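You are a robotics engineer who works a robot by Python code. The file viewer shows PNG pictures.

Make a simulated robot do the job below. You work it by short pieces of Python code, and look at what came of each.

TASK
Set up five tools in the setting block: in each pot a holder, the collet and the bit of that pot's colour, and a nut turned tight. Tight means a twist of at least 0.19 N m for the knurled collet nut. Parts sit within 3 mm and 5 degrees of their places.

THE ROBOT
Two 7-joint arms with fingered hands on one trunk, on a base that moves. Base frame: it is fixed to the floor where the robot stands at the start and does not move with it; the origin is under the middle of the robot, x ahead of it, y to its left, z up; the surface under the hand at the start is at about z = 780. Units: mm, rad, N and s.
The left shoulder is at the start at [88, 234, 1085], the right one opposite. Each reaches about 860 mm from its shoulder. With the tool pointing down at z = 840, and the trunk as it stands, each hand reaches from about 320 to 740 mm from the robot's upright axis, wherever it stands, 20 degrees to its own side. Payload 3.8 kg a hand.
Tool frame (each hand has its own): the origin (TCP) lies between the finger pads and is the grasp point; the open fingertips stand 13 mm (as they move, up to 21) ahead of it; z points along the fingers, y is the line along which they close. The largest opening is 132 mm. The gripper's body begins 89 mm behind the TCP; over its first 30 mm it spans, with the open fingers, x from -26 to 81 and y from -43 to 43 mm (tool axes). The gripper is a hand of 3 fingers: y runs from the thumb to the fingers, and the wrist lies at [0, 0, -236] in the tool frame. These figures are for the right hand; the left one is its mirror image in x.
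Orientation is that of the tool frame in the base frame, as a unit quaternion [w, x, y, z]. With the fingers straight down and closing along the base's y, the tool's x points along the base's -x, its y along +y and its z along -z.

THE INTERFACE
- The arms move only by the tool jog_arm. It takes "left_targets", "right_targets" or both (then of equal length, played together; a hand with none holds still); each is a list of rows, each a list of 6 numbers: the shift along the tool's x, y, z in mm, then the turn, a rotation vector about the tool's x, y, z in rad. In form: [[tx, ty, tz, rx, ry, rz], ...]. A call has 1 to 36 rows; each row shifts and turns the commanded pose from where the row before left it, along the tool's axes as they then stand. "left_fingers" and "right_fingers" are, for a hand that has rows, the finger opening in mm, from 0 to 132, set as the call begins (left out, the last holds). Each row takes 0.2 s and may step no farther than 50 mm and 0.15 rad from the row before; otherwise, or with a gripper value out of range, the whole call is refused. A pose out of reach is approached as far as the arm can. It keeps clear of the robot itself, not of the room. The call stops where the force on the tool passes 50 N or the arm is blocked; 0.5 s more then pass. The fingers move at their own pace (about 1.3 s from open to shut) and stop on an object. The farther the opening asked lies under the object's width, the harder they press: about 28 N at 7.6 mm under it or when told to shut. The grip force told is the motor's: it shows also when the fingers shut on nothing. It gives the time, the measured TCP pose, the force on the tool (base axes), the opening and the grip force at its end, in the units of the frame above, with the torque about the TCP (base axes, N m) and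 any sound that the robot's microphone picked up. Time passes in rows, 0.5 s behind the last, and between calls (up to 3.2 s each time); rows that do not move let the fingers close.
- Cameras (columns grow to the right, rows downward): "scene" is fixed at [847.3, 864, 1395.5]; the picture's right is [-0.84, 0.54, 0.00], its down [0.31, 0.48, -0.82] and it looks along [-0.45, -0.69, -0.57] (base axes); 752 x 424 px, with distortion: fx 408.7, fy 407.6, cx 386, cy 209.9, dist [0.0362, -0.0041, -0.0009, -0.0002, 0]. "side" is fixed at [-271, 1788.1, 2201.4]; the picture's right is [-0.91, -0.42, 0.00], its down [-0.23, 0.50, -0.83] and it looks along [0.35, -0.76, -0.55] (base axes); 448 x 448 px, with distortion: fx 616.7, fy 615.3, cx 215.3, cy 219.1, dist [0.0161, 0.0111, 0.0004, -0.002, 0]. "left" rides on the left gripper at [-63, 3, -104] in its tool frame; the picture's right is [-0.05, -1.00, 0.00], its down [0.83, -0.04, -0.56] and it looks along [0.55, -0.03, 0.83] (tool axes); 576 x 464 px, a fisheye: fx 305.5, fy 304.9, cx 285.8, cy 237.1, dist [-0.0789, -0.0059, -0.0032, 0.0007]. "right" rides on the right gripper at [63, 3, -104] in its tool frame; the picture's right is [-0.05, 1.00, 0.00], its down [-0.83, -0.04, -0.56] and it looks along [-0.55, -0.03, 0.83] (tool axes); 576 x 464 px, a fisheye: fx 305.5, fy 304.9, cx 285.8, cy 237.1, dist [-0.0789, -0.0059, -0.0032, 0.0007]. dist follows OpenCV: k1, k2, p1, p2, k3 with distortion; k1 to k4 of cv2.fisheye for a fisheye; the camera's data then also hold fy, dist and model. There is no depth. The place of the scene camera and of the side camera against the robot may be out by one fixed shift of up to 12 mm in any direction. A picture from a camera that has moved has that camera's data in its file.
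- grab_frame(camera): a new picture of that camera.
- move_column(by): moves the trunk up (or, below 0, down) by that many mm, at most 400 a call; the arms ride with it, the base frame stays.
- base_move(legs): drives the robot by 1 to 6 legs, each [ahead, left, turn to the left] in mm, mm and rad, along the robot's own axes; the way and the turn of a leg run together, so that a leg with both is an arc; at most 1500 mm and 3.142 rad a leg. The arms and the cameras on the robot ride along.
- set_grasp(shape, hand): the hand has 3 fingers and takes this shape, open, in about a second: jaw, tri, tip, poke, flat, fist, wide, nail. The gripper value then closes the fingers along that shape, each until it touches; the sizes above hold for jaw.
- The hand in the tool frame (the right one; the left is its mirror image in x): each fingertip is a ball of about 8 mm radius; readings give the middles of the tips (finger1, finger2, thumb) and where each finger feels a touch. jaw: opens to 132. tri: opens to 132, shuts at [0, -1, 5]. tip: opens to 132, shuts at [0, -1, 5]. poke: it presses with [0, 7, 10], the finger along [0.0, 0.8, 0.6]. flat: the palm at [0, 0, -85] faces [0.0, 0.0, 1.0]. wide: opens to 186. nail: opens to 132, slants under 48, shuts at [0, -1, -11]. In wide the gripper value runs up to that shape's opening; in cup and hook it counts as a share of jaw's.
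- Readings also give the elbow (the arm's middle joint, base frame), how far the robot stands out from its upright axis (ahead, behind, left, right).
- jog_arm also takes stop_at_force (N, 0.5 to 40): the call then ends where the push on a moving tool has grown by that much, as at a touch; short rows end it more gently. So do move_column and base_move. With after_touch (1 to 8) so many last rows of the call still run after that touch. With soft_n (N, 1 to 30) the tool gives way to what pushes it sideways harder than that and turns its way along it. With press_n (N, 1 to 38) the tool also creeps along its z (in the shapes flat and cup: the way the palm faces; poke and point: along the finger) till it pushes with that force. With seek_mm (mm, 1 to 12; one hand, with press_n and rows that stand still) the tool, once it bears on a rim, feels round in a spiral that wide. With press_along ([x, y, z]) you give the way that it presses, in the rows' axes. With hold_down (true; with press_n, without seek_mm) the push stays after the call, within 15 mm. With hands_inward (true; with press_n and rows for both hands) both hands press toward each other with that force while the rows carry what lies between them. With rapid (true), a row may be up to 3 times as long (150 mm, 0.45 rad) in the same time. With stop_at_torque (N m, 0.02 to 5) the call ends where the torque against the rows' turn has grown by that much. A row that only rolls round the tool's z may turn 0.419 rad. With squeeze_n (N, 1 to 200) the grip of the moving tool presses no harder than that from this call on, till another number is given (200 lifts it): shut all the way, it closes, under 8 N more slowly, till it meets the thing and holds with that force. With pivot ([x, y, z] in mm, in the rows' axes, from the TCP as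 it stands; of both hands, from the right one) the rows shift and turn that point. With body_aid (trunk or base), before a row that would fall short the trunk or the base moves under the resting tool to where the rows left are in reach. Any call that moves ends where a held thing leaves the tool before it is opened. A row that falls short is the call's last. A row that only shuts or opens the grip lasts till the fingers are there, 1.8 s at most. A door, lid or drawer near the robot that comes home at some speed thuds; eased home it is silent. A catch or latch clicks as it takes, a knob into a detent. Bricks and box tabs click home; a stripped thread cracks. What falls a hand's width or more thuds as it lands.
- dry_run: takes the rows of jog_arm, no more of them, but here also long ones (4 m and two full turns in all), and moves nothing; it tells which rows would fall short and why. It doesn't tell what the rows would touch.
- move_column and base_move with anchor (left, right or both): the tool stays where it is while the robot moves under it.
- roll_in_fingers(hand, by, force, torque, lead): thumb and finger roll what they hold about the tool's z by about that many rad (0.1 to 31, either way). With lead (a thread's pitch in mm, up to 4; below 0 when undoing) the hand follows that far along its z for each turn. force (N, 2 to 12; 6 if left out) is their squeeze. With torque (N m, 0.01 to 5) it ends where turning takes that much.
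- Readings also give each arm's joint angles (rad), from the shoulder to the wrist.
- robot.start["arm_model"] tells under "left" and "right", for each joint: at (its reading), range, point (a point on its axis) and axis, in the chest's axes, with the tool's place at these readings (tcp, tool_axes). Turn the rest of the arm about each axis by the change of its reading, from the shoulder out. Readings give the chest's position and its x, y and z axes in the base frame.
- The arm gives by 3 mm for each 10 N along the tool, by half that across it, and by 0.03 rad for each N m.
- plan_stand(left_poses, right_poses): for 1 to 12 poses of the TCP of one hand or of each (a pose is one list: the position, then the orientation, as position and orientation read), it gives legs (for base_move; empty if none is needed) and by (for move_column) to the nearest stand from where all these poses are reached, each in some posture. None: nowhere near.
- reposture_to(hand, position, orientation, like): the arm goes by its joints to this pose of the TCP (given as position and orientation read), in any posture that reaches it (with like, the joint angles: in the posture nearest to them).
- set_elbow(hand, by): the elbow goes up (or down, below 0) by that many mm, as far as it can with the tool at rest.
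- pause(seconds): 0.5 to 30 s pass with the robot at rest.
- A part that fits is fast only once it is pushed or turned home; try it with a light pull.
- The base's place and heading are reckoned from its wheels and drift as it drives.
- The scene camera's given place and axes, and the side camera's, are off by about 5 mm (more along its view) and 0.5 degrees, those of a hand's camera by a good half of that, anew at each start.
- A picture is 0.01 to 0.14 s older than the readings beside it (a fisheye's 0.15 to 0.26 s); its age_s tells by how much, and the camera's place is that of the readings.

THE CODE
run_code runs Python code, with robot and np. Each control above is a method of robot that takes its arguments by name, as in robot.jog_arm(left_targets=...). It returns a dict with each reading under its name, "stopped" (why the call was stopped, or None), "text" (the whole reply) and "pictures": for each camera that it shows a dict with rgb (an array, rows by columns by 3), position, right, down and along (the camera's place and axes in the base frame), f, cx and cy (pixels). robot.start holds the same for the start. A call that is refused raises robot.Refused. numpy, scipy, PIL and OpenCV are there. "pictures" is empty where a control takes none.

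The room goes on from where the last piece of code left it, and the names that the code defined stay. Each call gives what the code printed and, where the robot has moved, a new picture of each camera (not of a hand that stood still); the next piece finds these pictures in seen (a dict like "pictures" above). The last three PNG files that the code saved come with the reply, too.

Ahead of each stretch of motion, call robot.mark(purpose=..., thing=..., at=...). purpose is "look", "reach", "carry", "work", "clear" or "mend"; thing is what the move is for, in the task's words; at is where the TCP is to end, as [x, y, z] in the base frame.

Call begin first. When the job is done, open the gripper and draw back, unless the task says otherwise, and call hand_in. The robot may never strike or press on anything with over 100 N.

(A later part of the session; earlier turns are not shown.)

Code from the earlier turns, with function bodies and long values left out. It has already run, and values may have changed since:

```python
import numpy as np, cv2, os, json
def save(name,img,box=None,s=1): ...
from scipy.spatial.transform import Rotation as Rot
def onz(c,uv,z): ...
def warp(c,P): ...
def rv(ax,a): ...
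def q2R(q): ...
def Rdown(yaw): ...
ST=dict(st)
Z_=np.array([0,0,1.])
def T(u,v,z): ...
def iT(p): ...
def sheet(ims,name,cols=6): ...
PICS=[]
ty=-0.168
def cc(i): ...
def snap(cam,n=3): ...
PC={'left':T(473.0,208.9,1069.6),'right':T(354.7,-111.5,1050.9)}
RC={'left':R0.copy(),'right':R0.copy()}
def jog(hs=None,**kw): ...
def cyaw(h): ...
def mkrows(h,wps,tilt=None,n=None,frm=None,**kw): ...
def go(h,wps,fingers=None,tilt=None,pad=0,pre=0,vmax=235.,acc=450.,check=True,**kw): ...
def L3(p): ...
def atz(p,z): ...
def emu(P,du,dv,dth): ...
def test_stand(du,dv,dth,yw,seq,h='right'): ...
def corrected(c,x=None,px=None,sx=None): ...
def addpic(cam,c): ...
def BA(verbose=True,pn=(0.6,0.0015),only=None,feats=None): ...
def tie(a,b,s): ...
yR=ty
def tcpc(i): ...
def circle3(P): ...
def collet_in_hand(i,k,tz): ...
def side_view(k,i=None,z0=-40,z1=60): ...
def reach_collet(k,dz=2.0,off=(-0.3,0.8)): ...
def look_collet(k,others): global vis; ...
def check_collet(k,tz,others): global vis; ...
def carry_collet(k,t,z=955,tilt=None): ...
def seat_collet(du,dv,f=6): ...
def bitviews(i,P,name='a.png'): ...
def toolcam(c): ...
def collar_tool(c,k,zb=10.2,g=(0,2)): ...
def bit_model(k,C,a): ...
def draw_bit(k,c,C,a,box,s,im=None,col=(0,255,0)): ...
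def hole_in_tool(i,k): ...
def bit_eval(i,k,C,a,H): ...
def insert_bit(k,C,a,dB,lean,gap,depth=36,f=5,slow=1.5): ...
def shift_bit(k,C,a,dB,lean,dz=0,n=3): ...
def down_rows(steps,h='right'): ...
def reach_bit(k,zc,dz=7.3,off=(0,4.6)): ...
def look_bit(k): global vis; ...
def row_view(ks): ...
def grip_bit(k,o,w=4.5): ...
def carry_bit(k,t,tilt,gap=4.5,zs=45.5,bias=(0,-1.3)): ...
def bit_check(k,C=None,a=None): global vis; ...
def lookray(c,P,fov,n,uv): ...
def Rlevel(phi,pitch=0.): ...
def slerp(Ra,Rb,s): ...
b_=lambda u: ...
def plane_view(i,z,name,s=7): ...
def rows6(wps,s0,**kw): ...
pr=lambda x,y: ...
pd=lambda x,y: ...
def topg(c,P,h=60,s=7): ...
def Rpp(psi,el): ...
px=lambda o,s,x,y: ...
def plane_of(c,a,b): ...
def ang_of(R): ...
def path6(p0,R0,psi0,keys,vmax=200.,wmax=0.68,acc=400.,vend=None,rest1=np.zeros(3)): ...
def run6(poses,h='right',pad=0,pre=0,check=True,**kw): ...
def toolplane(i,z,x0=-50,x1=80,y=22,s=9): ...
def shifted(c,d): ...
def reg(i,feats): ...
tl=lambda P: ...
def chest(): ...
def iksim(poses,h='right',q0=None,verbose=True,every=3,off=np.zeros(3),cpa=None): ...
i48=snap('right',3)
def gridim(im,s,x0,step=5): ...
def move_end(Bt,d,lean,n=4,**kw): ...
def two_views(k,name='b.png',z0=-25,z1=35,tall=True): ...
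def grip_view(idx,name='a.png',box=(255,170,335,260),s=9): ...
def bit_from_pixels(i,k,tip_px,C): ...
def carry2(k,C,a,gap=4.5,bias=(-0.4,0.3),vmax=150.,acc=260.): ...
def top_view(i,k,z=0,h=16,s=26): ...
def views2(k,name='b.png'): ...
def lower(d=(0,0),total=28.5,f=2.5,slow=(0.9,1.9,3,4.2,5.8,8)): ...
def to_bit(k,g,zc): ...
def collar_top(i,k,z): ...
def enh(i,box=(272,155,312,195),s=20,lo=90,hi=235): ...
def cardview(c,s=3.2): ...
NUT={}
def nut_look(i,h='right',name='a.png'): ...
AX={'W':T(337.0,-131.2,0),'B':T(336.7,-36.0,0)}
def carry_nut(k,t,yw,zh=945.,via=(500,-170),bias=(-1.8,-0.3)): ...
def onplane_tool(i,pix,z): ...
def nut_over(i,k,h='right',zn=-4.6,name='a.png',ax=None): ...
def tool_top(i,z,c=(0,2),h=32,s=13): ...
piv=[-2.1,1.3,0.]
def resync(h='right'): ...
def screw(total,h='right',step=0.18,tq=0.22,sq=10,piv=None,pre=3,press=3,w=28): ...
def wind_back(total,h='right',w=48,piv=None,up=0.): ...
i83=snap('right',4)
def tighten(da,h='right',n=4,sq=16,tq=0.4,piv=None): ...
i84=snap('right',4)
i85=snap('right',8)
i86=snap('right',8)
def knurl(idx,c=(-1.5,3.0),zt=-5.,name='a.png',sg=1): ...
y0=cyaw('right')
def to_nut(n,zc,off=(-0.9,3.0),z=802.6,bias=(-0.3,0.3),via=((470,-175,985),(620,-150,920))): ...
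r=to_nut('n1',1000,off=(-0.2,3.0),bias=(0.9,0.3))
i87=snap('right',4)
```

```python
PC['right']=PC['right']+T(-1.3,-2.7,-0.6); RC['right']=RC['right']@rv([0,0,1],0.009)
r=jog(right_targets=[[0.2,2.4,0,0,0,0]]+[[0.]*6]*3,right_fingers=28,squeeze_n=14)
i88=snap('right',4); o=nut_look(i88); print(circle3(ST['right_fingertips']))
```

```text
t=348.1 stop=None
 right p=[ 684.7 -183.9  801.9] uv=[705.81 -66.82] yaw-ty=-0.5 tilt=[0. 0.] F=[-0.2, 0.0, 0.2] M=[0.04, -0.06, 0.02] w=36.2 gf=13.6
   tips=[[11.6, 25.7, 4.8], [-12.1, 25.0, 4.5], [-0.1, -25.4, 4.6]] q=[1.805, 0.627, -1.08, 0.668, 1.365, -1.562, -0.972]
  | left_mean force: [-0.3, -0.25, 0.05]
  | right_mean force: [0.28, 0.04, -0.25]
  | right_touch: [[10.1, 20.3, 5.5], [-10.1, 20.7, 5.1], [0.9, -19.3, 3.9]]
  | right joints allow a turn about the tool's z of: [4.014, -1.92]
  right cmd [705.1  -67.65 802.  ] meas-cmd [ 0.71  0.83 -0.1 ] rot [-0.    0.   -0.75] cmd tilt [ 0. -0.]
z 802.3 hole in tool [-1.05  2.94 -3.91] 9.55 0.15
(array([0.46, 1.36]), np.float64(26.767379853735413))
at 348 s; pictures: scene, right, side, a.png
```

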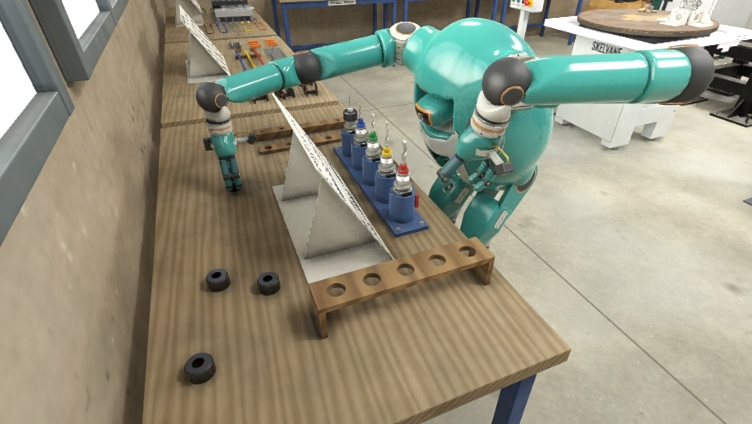

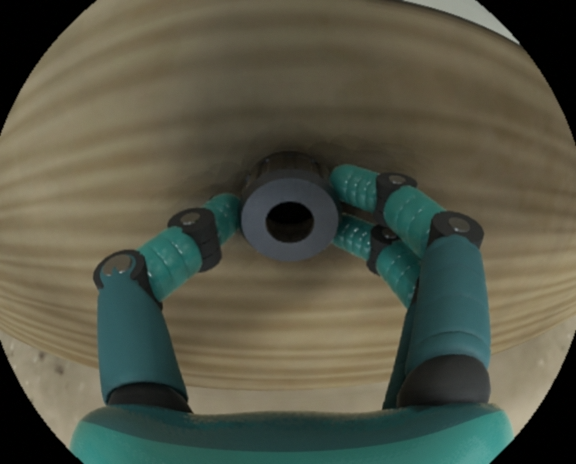

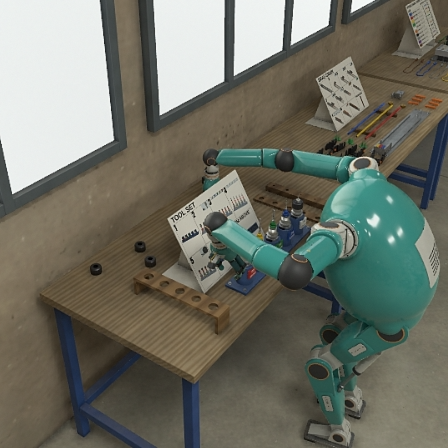

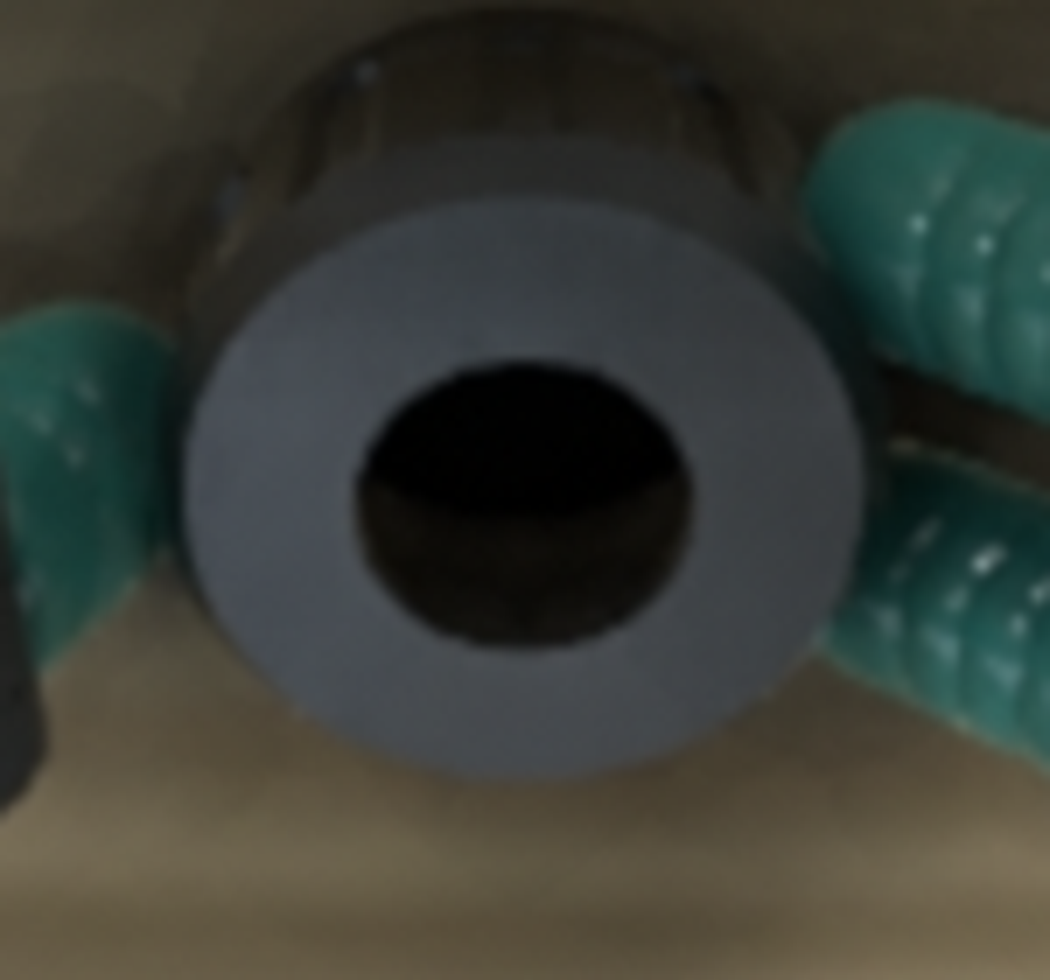

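```python
AX['B']=T(338.4,-34.4,0)
def poses_of(h,wps,**kw):
    rows,y=mkrows(h,wps,**kw); pp,RR=PC[h],RC[h]; poses=[]
    for row in rows: pp=pp+RR@np.array(row[:3]); RR=RR@Rot.from_rotvec(row[3:]).as_matrix(); poses.append((pp,RR))
    return poses
yw=yR+3.25; t=(-0.9,2.2); tgt=atz(AX['B']-Rdown(yw)@np.array([*t,0])+T(-0.3,-0.3,0),945.); p=PC['right']; y0=cyaw('right'); zc=1024
wps=[(p+[0,0,12],y0,60,3),(atz(p,850),y0+0.1,150,25),(T(630,-145,930),y0+0.8,None,50),(T(500,-175,1000),y0+1.8,None,50),(T(385,-95,zc+4),y0+2.8,None,35),(atz(tgt,zc+4),yw,None,10),(atz(tgt,zc-25),yw,90,2),(tgt+[0,0,8],yw,70,2),(tgt,yw,25)]
P=poses_of('right',wps,vmax=215.,acc=420.); print(len(P)); iksim(P,every=3)
robot.mark(purpose='carry',thing='collet nut onto the holder in the blue pot',at=L3(atz(tgt,930)))
r=go('right',wps,vmax=215.,acc=420.,pad=int(len(P)<36))
i89=snap('right',4); o,z=nut_over(i89,'B',zn=-5.2)
sheet([tool_top(i89,z-939.6),tool_top(i89,z-885)],'a.png',2)
```

```text
35
0 [705. -68. 810.] [ 1.82  0.64 -1.08  0.68  1.37 -1.58 -0.97] dq 0.02 err 0.000 elbow [ 442. -210. 1050.]
3 [688. -85. 868.] [ 1.84  0.78 -1.05  0.91  1.42 -1.69 -1.13] dq 0.15 err 0.000 elbow [ 442. -253. 1074.]
6 [ 647. -127.  912.] [ 1.81  1.   -1.01  1.25  1.51 -1.77 -1.38] dq 0.09 err 0.000 elbow [ 426. -321. 1091.]
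9 [ 601. -152.  946.] [ 1.8   1.16 -0.96  1.5   1.6  -1.82 -1.65] dq 0.08 err 0.000 elbow [ 406. -366. 1107.]
12 [ 552. -163.  972.] [ 1.8   1.28 -0.91  1.71  1.7  -1.86 -1.91] dq 0.09 err 0.000 elbow [ 386. -396. 1121.]
15 [ 503. -171.  998.] [ 1.8   1.38 -0.86  1.88  1.82 -1.89 -2.17] dq 0.09 err 0.000 elbow [ 367. -419. 1135.]
18 [ 458. -146. 1010.] [ 1.84  1.35 -0.82  2.02  1.9  -1.9  -2.37] dq 0.06 err 0.000 elbow [ 371. -412. 1140.]
21 [ 414. -115. 1021.] [ 1.89  1.28 -0.78  2.12  1.98 -1.92 -2.54] dq 0.06 err 0.000 elbow [ 385. -391. 1145.]
24 [ 372.  -78. 1028.] [ 1.96  1.14 -0.76  2.19  2.04 -1.93 -2.69] dq 0.06 err 0.000 elbow [ 407. -351. 1148.]
27 [ 341.  -35. 1028.] [ 2.01  0.97 -0.77  2.2   2.04 -1.93 -2.81] dq 0.04 err 0.000 elbow [ 428. -297. 1147.]
30 [339. -32. 986.] [ 1.9   0.94 -0.78  2.27  1.94 -1.9  -2.81] dq 0.04 err 0.000 elbow [ 433. -295. 1115.]
33 [339. -32. 949.] [ 1.81  0.92 -0.81  2.32  1.84 -1.88 -2.81] dq 0.02 err 0.001 elbow [ 433. -298. 1087.]
34 [339. -32. 945.] [ 1.8   0.92 -0.82  2.33  1.82 -1.88 -2.81] dq 0.01 err 0.000 elbow [ 433. -299. 1084.]
t=355.7 stop=None
 right p=[331.3 -88.7 945. ] uv=[341.47 -32.05] yaw-ty=186.0 tilt=[0. 0.] F=[0.1, -0.6, -1.2] M=[0.0, -0.02, -0.01] w=35.9 gf=14.2
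   tips=[[11.6, 25.7, 4.8], [-12.1, 25.0, 4.5], [-0.1, -25.4, 4.6]] q=[1.937, 1.004, -0.969, 2.325, 1.861, -1.742, -2.845]
  | right_touch: [[9.4, 20.7, 5.0], [-9.1, 21.3, 4.5], [1.0, -19.6, 3.4]]
  | right joints allow a turn about the tool's z of: [6.109, -0.175]
  right cmd [338.76 -32.42 945.  ] meas-cmd [2.71 0.36 0.  ] rot [0.   0.   4.45] cmd tilt [0. 0.]
z 945.5 nut hole [ 0.08  2.79 -5.2 ]
at 356 s; pictures: scene, right, side, a.png
```

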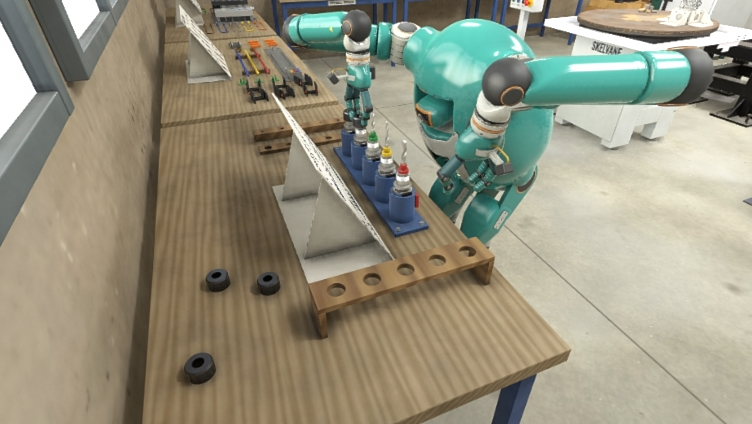

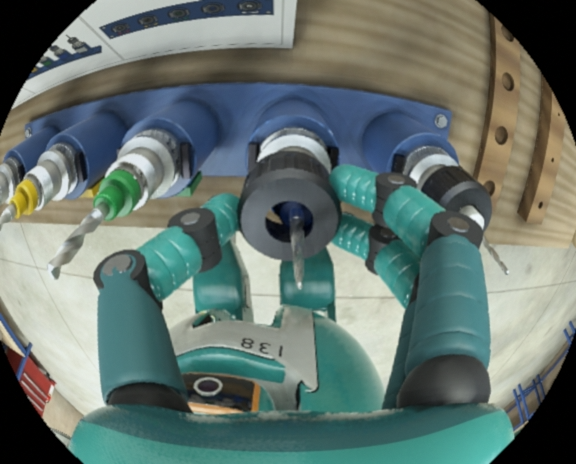

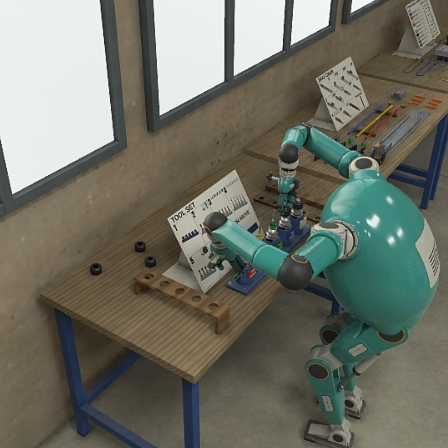

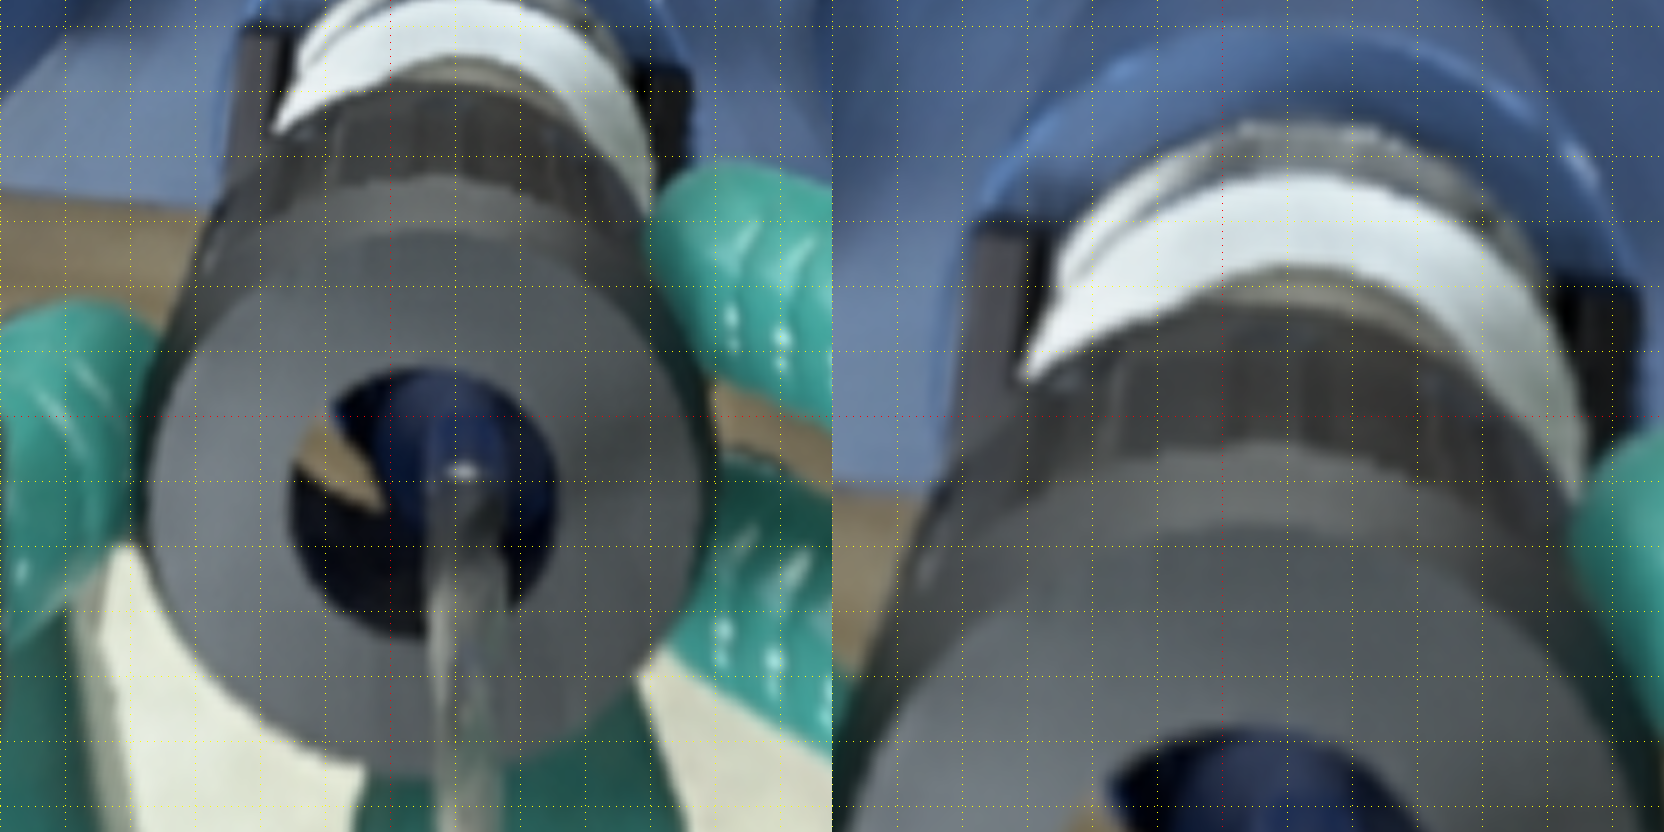

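```python
def seat_nut(dt,h='right',total=22):
    p,R=PC[h],RC[h]; d=R@np.array([dt[0],dt[1],0.]); d[2]=0
    zs=[(0.5,0.3),(1,1),(1,2.5),(1,4.5),(1,7),(1,9.5)]+[(1,z) for z in np.arange(12,total+.1,2)]
    return run6([(p+d*a-z*Z_,R) for a,z in zs],h=h,stop_at_force=4)
r=seat_nut((-2.3,2.8))
i90=snap('right',4); o,z=nut_over(i90,'B',zn=-5.2)
sheet([tool_top(i90,z-939.6),tool_top(i90,z-885)],'a.png',2)
```

```text
t=358.4 stop=stopped in row 11 (right hand): the force on the tool changed by as much as was asked; the commanded pose now lies on the row's line, as far along as the tool got
 right p=[326.8 -90.1 930.3] uv=[337.26 -34.19] yaw-ty=186.0 tilt=[-2.    0.06] F=[-1.9, 0.7, 0.4] M=[-0.03, 0.0, 0.02] w=35.4 gf=13.5
   tips=[[12.6, 24.8, 5.9], [-12.1, 25.0, 4.5], [-0.1, -25.4, 4.6]] q=[1.902, 1.005, -0.984, 2.354, 1.82, -1.728, -2.836]
  | right_touch: [[8.9, 20.4, 5.1], [-10.1, 18.9, 4.9], [0.3, -19.6, 3.9]]
  | right joints allow a turn about the tool's z of: [5.934, -0.175]
  | stopped in row 11 (right hand): the force on the tool changed by as much as was asked; the commanded pose now lies on the row's line, as far along as the tool got
  right cmd [336.77 -35.45 930.3 ] meas-cmd [0.49 1.26 0.  ] rot [-2.    0.06  4.45] cmd tilt [0. 0.]
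z 930.2 nut hole [ 0.06  2.41 -5.2 ]
at 358 s; pictures: scene, right, side, a.png
```

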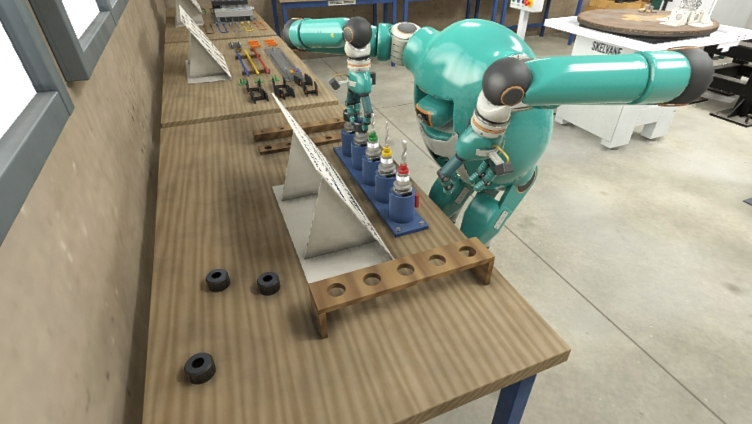

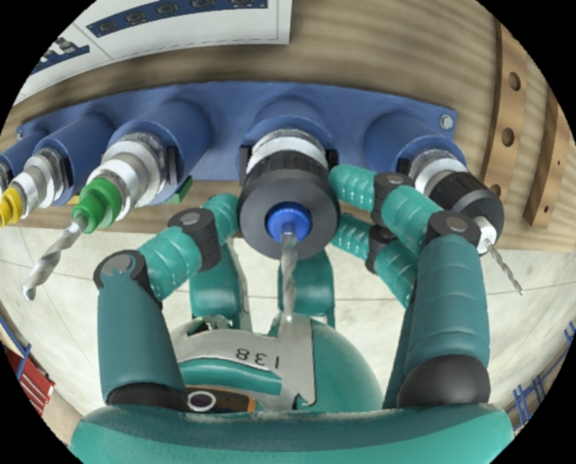

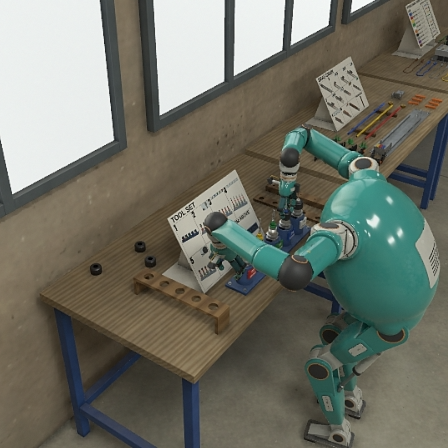

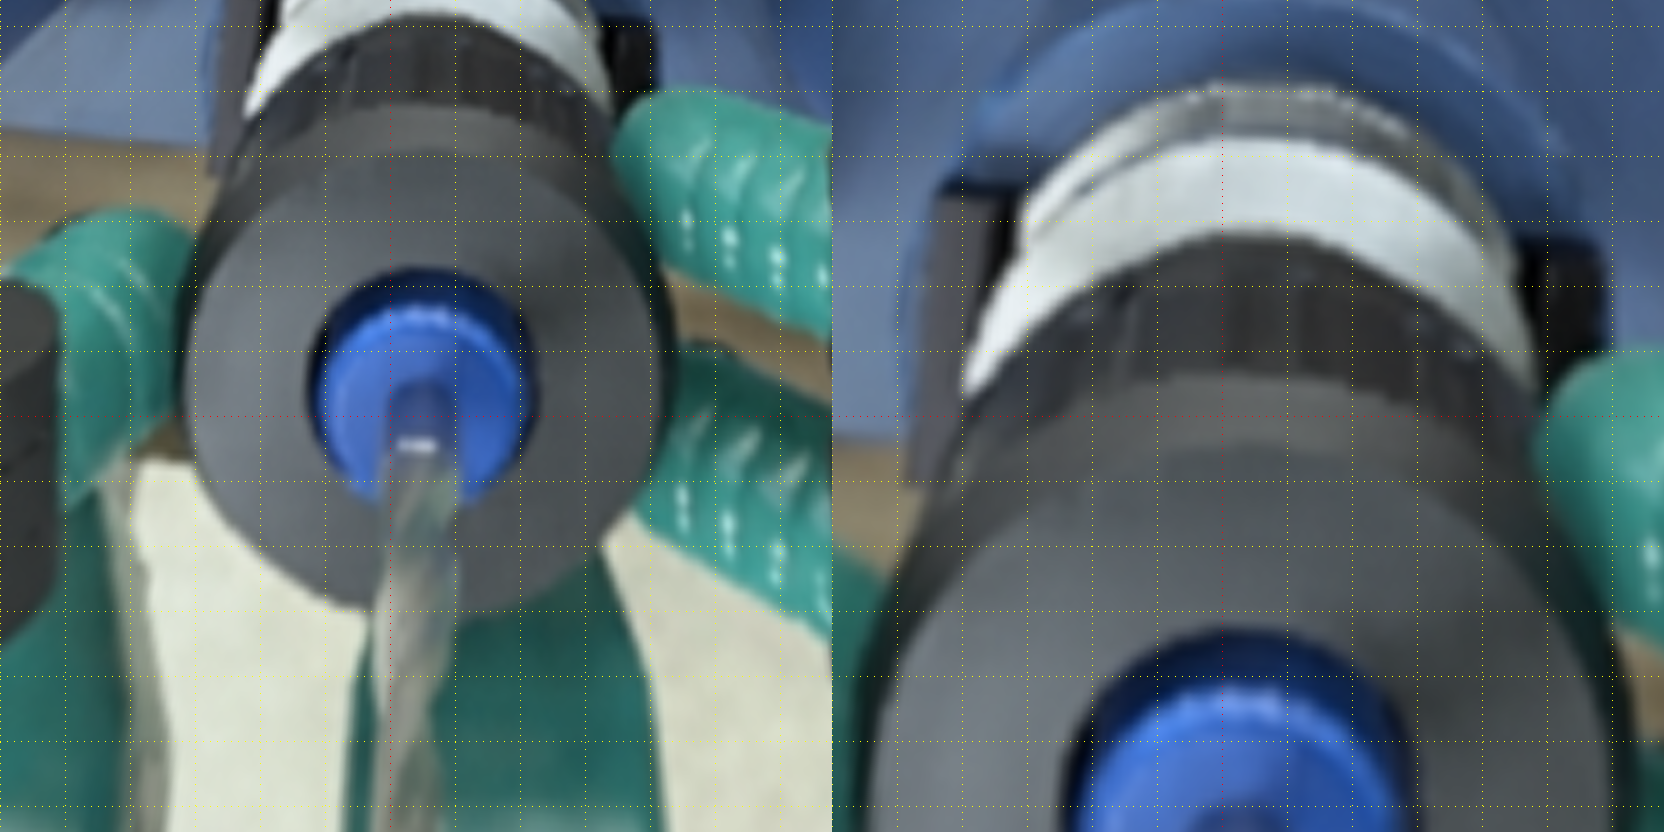

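```python
def stroke(total,h='right',step=0.27,tq=0.15,sq=11,piv=None,feed=0.27,press=None):
    n=int(np.ceil(total/step))+1; prof=np.ones(n); prof[0]=prof[-1]=0.5; prof*=total/prof.sum()
    rows=[[0,0,0 if press else float(a*feed),0,0,float(a)] for a in prof]; kw=dict(press_n=press) if press else {}
    R0=q2R(ST[h+'_orientation']); q0=ST[h+'_joint angles'][6]
    r=jog(**{h+'_targets':rows},pivot=piv,stop_at_torque=tq,squeeze_n=sq,**kw); print('   >>> q7 went',round(r[h+'_joint angles'][6]-q0,2),'twist',r[h+'_moment'][2]); return r
def regrip(total,h='right',piv=None,up=0.,sq=11):
    wind_back(total,h,piv=piv,up=up); return jog(**{h+'_targets':[[0.]*6],h+'_fingers':28},squeeze_n=sq)
piv=[-0.6,1.5,0.]
robot.mark(purpose='work',thing='collet nut in the blue pot: screw it on',at=L3(PC['right']-[0,0,5]))
r=stroke(5.7,step=0.22,piv=piv,press=3)
ia=snap('right',3)
if not r['stopped']:
    regrip(5.7,piv=piv,up=1.0); r=stroke(5.7,piv=piv)
ib=snap('right',3)
sheet([tool_top(j,929.5-939.6,h=24) for j in (i90,ia,ib)],'a.png',3)
```

```text
t=364.2 stop=None
 right p=[326.4 -91.1 928.1] uv=[337.04 -35.24] yaw-ty=-140.5 tilt=[ 2.96 -3.35] F=[-1.3, 0.8, 0.6] M=[0.02, 0.02, 0.05] w=35.8 gf=11.0
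   tips=[[12.6, 24.8, 5.9], [-12.1, 25.0, 4.5], [-0.1, -27.1, 4.1]] q=[2.204, 1.112, -1.344, 2.361, 1.89, -1.461, 2.78]
  | right_touch: [[9.2, 20.2, 4.4], [-9.6, 18.7, 5.3], [2.4, -20.7, 3.9]]
  | right joints allow a turn about the tool's z of: [0.175, -5.934]
  right cmd [336.77 -35.45 928.1 ] meas-cmd [0.26 0.21 0.  ] rot [ 2.97 -3.35  1.61] cmd tilt [-0.  0.]
   >>> q7 went 5.62 twist 0.05
t=368.9 stop=None
 right p=[328.9 -90.4 930. ] uv=[339.39 -34.13] yaw-ty=186.3 tilt=[-0.06 -2.  ] F=[-0.5, 0.1, 0.6] M=[-0.03, -0.02, 0.02] w=47.5 gf=0.1
   tips=[[11.9, 32.4, 5.3], [-11.6, 31.8, 4.7], [-0.3, -32.9, 4.4]] q=[1.843, 0.972, -0.915, 2.347, 1.808, -1.791, -2.831]
  | right joints allow a turn about the tool's z of: [5.934, -0.175]
  right cmd [336.77 -35.45 929.1 ] meas-cmd [2.61 1.32 0.9 ] rot [-0.06 -2.   -1.61] cmd tilt [-0.  0.]
t=369.9 stop=None
 right p=[329.  -90.1 929.7] uv=[339.43 -33.82] yaw-ty=186.2 tilt=[-4.12 -3.88] F=[0.1, 0.2, -0.1] M=[-0.02, 0.02, 0.02] w=34.9 gf=10.6
   tips=[[11.6, 25.1, 4.3], [-11.7, 25.1, 4.8], [-0.2, -27.2, 4.2]] q=[1.843, 0.972, -0.916, 2.347, 1.806, -1.791, -2.826]
  | left_mean force: [-0.24, -0.02, 0.3]
  | right_mean force: [0.13, 0.04, -0.26]
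  | right_touch: [[9.4, 18.5, 4.7], [-9.7, 19.2, 5.0], [-0.7, -20.4, 4.2]]
  | right joints allow a turn about the tool's z of: [5.934, -0.175]
  right cmd [336.77 -35.45 929.1 ] meas-cmd [2.66 1.63 0.6 ] rot [-4.12 -3.88  0.39] cmd tilt [-0.  0.]
t=374.9 stop=None
 right p=[328.7 -90.7 926.2] uv=[339.24 -34.46] yaw-ty=-140.7 tilt=[0. 0.] F=[1.7, 2.5, 2.8] M=[0.03, 0.0, 0.05] w=34.2 gf=10.5
   tips=[[11.8, 23.6, 5.0], [-11.7, 25.1, 4.8], [-0.2, -27.2, 4.2]] q=[2.257, 1.117, -1.414, 2.365, 1.89, -1.414, 2.772]
  | right_touch: [[11.0, 18.2, 5.0], [-9.8, 19.3, 4.8], [-0.2, -20.9, 3.9]]
  | right joints allow a turn about the tool's z of: [0.175, -5.76]
  right cmd [336.77 -35.45 927.56] meas-cmd [ 2.47  0.99 -1.36] rot [0.   0.   5.99] cmd tilt [-0.  0.]
   >>> q7 went 5.6 twist 0.05
at 375 s; pictures: scene, right, side, a.png
```

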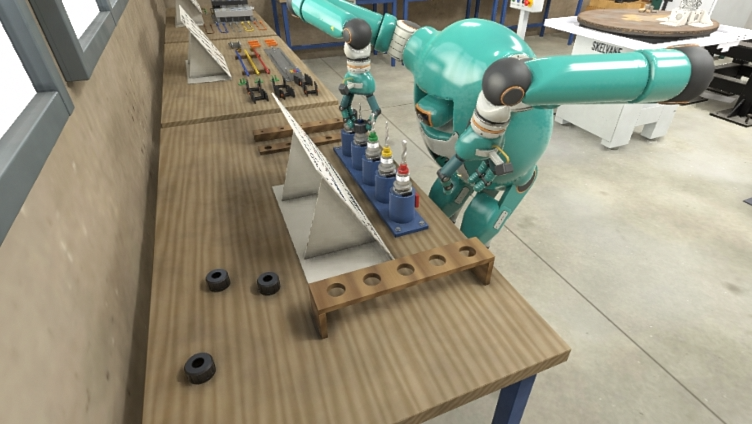

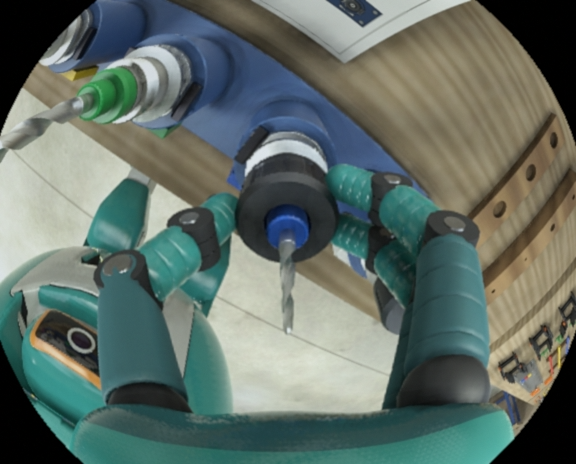

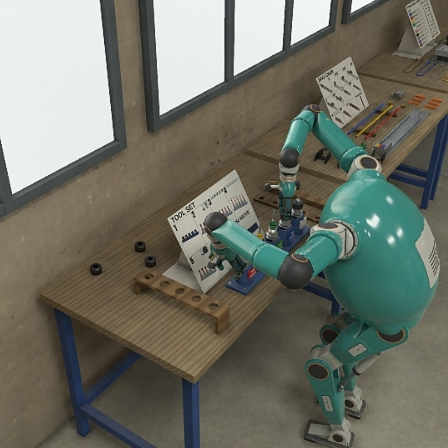

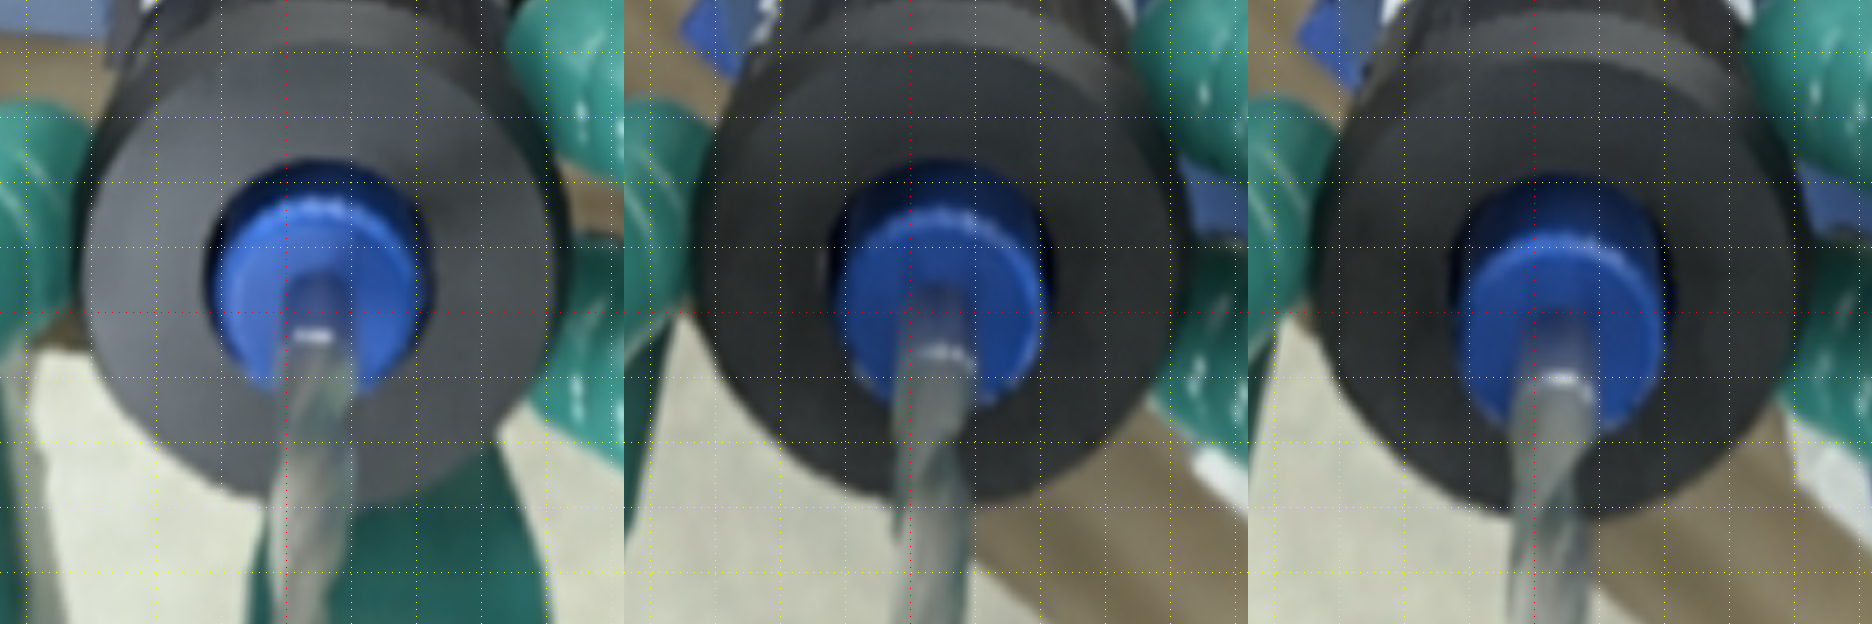

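```python
regrip(5.7,piv=piv,up=0.3); r=stroke(5.7,piv=piv,feed=0.22)
if not r['stopped']:
    regrip(3.6,piv=piv,up=0.3,sq=15); r=stroke(3.6,piv=piv,step=0.16,feed=0.2,sq=15,tq=0.16)
ic=snap('right',6)
sheet([tool_top(j,929.5-939.6,h=24) for j in (ib,ic)],'a.png',2)
```

```text
t=379.5 stop=None
 right p=[330.  -91.7 926.6] uv=[340.69 -35.23] yaw-ty=186.5 tilt=[-0.11 -4.  ] F=[-0.6, 0.3, -0.1] M=[-0.01, 0.04, 0.01] w=47.8 gf=0.0
   tips=[[12.3, 32.2, 5.6], [-12.1, 32.1, 4.9], [0.6, -32.5, 4.7]] q=[1.826, 0.97, -0.922, 2.347, 1.791, -1.784, -2.84]
  | right joints allow a turn about the tool's z of: [5.934, -0.175]
  right cmd [336.77 -35.45 927.86] meas-cmd [ 3.91  0.22 -1.26] rot [-0.12 -4.   -5.61] cmd tilt [-0.  0.]
t=380.8 stop=None
 right p=[329.8 -91.6 926.5] uv=[340.47 -35.16] yaw-ty=186.1 tilt=[ 3.93 -2.12] F=[1.1, 2.7, 0.1] M=[0.02, -0.01, -0.03] w=34.9 gf=11.3
   tips=[[11.6, 24.9, 5.4], [-11.9, 26.1, 4.9], [-0.6, -26.5, 3.6]] q=[1.826, 0.97, -0.923, 2.349, 1.791, -1.782, -2.834]
  | left_mean force: [0.04, -0.16, 0.26]
  | right_mean force: [0.39, 0.69, -0.15]
  | right_touch: [[8.4, 18.6, 5.1], [-9.5, 20.0, 5.2], [-1.3, -20.1, 4.4]]
  | right joints allow a turn about the tool's z of: [5.934, -0.175]
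  right cmd [336.77 -35.45 927.86] meas-cmd [ 3.7   0.28 -1.36] rot [ 3.94 -2.12  2.39] cmd tilt [-0.  0.]
t=385.9 stop=None
 right p=[328.2 -89.8 925.4] uv=[338.59 -33.66] yaw-ty=-140.5 tilt=[3.87 1.03] F=[-0.4, 3.5, 0.5] M=[0.04, -0.01, 0.04] w=36.3 gf=10.7
   tips=[[11.6, 24.9, 5.4], [-11.1, 25.6, 3.7], [-0.6, -26.5, 3.6]] q=[2.255, 1.119, -1.41, 2.363, 1.892, -1.412, 2.77]
  | right_touch: [[9.5, 17.5, 5.1], [-10.1, 19.8, 3.5], [-1.3, -20.1, 2.4]]
  | right joints allow a turn about the tool's z of: [0.175, -5.76]
  right cmd [336.77 -35.45 926.61] meas-cmd [ 1.82  1.79 -1.21] rot [3.86 1.04 1.61] cmd tilt [-0.  0.]
   >>> q7 went 5.6 twist 0.04
t=389.5 stop=None
 right p=[329.5 -94.8 925.1] uv=[340.71 -38.37] yaw-ty=66.2 tilt=[-2.71  0.81] F=[0.0, -0.3, 0.4] M=[-0.03, -0.04, 0.01] w=47.2 gf=0.1
   tips=[[12.6, 31.7, 4.9], [-12.6, 31.3, 5.9], [0.1, -32.8, 4.1]] q=[1.974, 1.059, -1.089, 2.36, 1.831, -1.641, -0.782]
  | right joints allow a turn about the tool's z of: [3.84, -2.269]
  right cmd [336.77 -35.45 926.91] meas-cmd [ 3.94 -2.92 -1.81] rot [-2.71  0.82 -6.15] cmd tilt [ 0. -0.]
t=390.8 stop=None
 right p=[329.  -94.4 924.7] uv=[340.15 -38.06] yaw-ty=66.0 tilt=[-3.65  2.58] F=[-1.7, 0.1, 0.5] M=[0.01, 0.04, -0.03] w=34.2 gf=14.0
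   tips=[[11.7, 26.0, 4.5], [-11.0, 26.7, 4.8], [0.3, -23.1, 4.7]] q=[1.974, 1.058, -1.091, 2.361, 1.829, -1.639, -0.775]
  | left_mean force: [0.15, -0.09, 0.09]
  | right_mean force: [-0.78, 0.57, -0.14]
  | right_touch: [[9.0, 21.1, 5.2], [-8.2, 22.8, 5.8], [-0.1, -18.4, 3.8]]
  | right joints allow a turn about the tool's z of: [3.84, -2.269]
  right cmd [336.77 -35.45 926.91] meas-cmd [ 3.38 -2.61 -2.21] rot [-3.65  2.59 -1.68] cmd tilt [ 0. -0.]
t=393.9 stop=stopped in row 13 (right hand): the torque grew by the amount asked; the commanded pose is now the measured one
 right p=[326.1 -93.1 924.1] uv=[337.08 -37.26] yaw-ty=-31.0 tilt=[2.08 5.63] F=[-2.7, 0.4, 0.0] M=[-0.02, 0.01, -0.05] w=34.0 gf=14.9
   tips=[[12.0, 24.7, 4.7], [-11.5, 25.6, 4.7], [0.6, -24.7, 4.0]] q=[2.105, 1.098, -1.23, 2.37, 1.866, -1.532, 0.901]
  | right_touch: [[9.1, 20.0, 4.3], [-8.7, 21.5, 5.2], [-0.1, -18.5, 3.5]]
  | right joints allow a turn about the tool's z of: [2.094, -4.014]
  | stopped in row 13 (right hand): the torque grew by the amount asked; the commanded pose is now the measured one
  right cmd [337.08 -37.26 924.1 ] meas-cmd [0. 0. 0.] rot [0. 0. 0.] cmd tilt [2.08 5.63]
   >>> q7 went 1.68 twist -0.05
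at 394 s; pictures: scene, right, side, a.png
```

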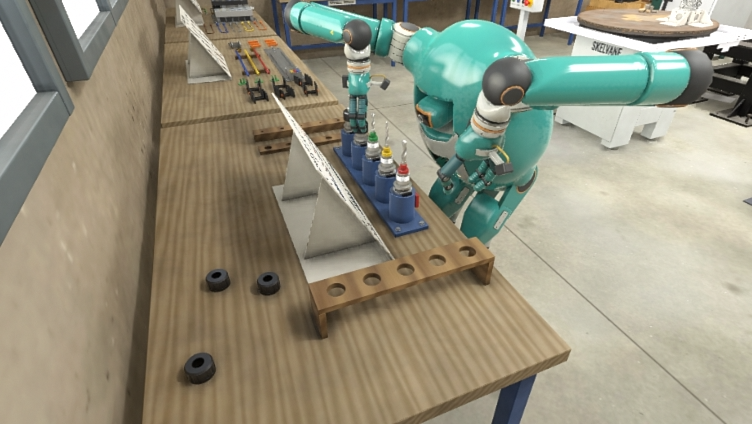

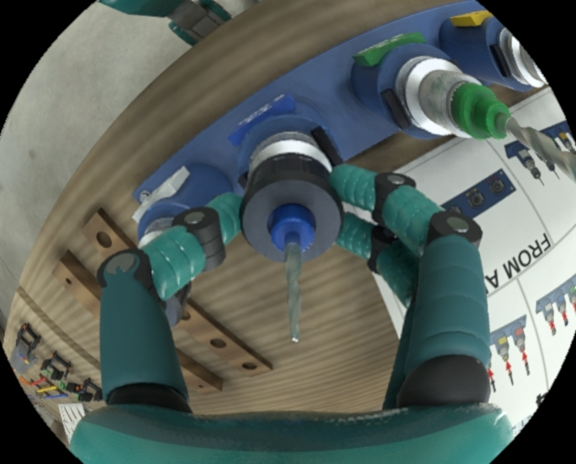

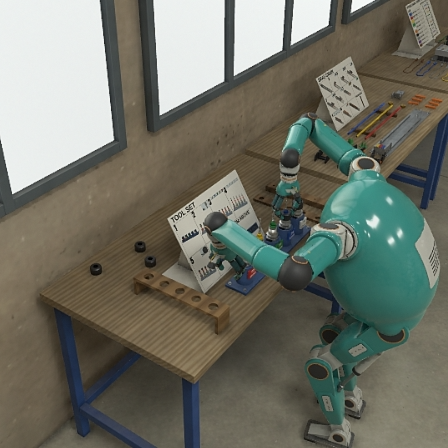

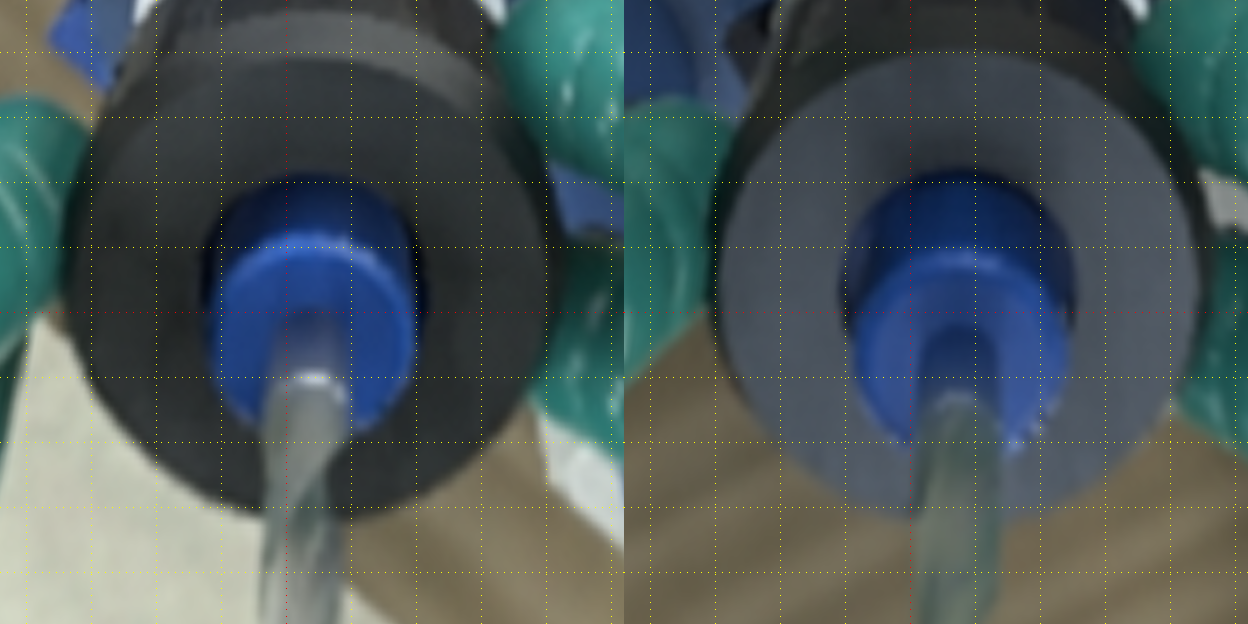

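```python
r=tighten(0.4,n=6,piv=piv,tq=0.5)
id_=snap('right',6); knurl([ic,id_],c=(0.3,3.8))
```

```text
t=396.2 stop=None
 right p=[323.7 -92.  923.7] uv=[334.53 -36.58] yaw-ty=-53.2 tilt=[6.54 3.04] F=[-2.0, 2.3, 0.2] M=[0.02, -0.01, 0.42] w=33.7 gf=16.1
   tips=[[12.0, 24.7, 4.7], [-11.8, 26.9, 6.0], [0.3, -24.2, 4.1]] q=[2.128, 1.096, -1.257, 2.37, 1.871, -1.517, 1.288]
  | right_touch: [[7.6, 20.6, 5.4], [-8.9, 22.2, 6.2], [0.5, -18.5, 4.3]]
  | right joints allow a turn about the tool's z of: [1.745, -4.363]
  right cmd [337.08 -37.26 924.1 ] meas-cmd [-2.55  0.68 -0.4 ] rot [  2.48  -1.4  -12.01] cmd tilt [4.11 4.37]
   >>> twist 0.42 []
at 396 s; pictures: scene, right, side, a.png
```

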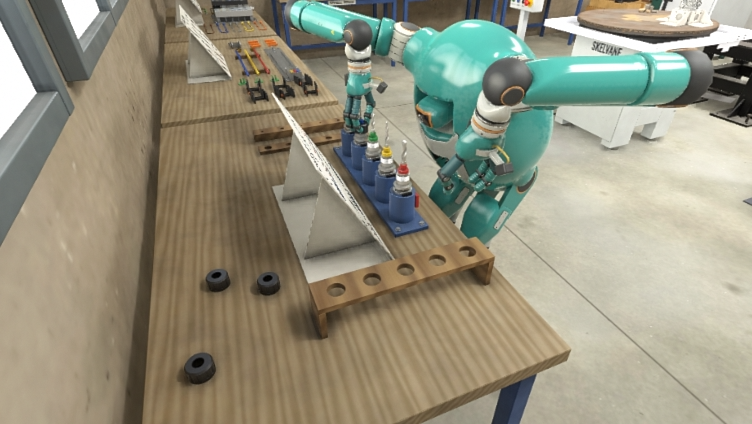

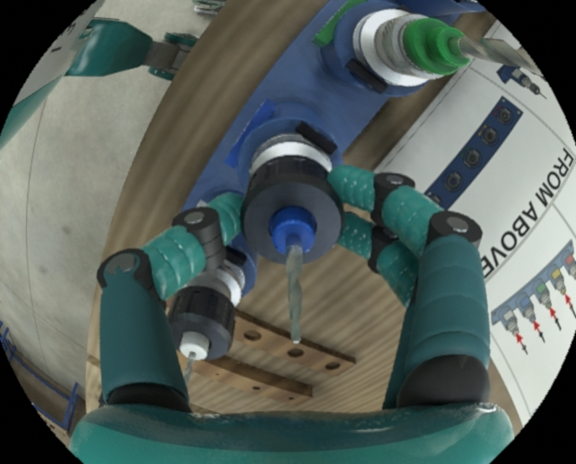

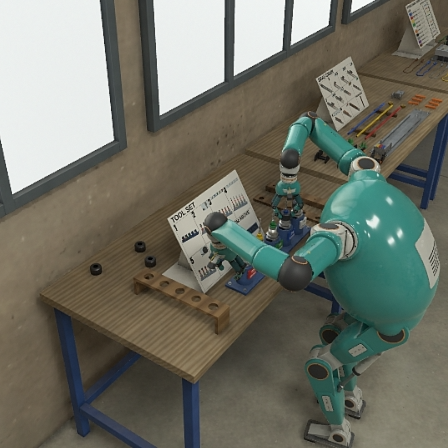

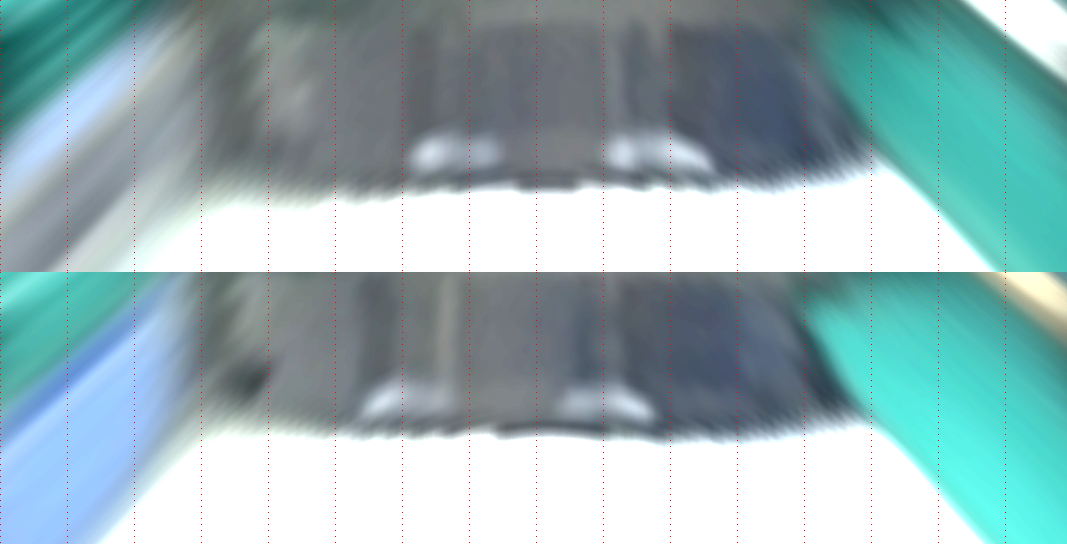

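```python
iD6=snap('side',8); iS6=snap('scene',8); iL6=snap('left',4)
save('a.png',PICS[iD6]['rgb'],(250,150,448,448),4.5)
save('b.png',PICS[iS6]['rgb'],(380,0,620,300),4.5)
save('c.png',PICS[iL6]['rgb'],None,2)
print(ST['text'].split('trunk travel')[1])
print([k for k in robot.start.keys()])
```

```text
left (down, up): [-376.0, 105.0]
robot x, y, heading: [-5.5, 2.3, 0.01]
stands out: [435.0, 280.0, 618.0, 454.0]
chest position: [35.7, 1.8, 1077.0]
chest axes: [[0.894, 0.0085, -0.448], [-0.0097, 1.0, -0.0004], [0.4479, 0.0047, 0.8941]]
['stopped', 'text', 'time_s', 'left_position', 'left_orientation', 'left_contact_force', 'left_moment', 'left_grip_width', 'left_finger_force', 'left_shape', 'left_fingertips', 'left_joint angles', 'left_elbow', 'right_position', 'right_orientation', 'right_contact_force', 'right_moment', 'right_grip_width', 'right_finger_force', 'right_shape', 'right_fingertips', 'right_joint angles', 'right_elbow', 'trunk travel left (down, up)', 'robot x, y, heading', 'stands out', 'chest position', 'chest axes', 'pictures', 'arm_model']
at 396 s; pictures: a.png, b.png, c.png
```

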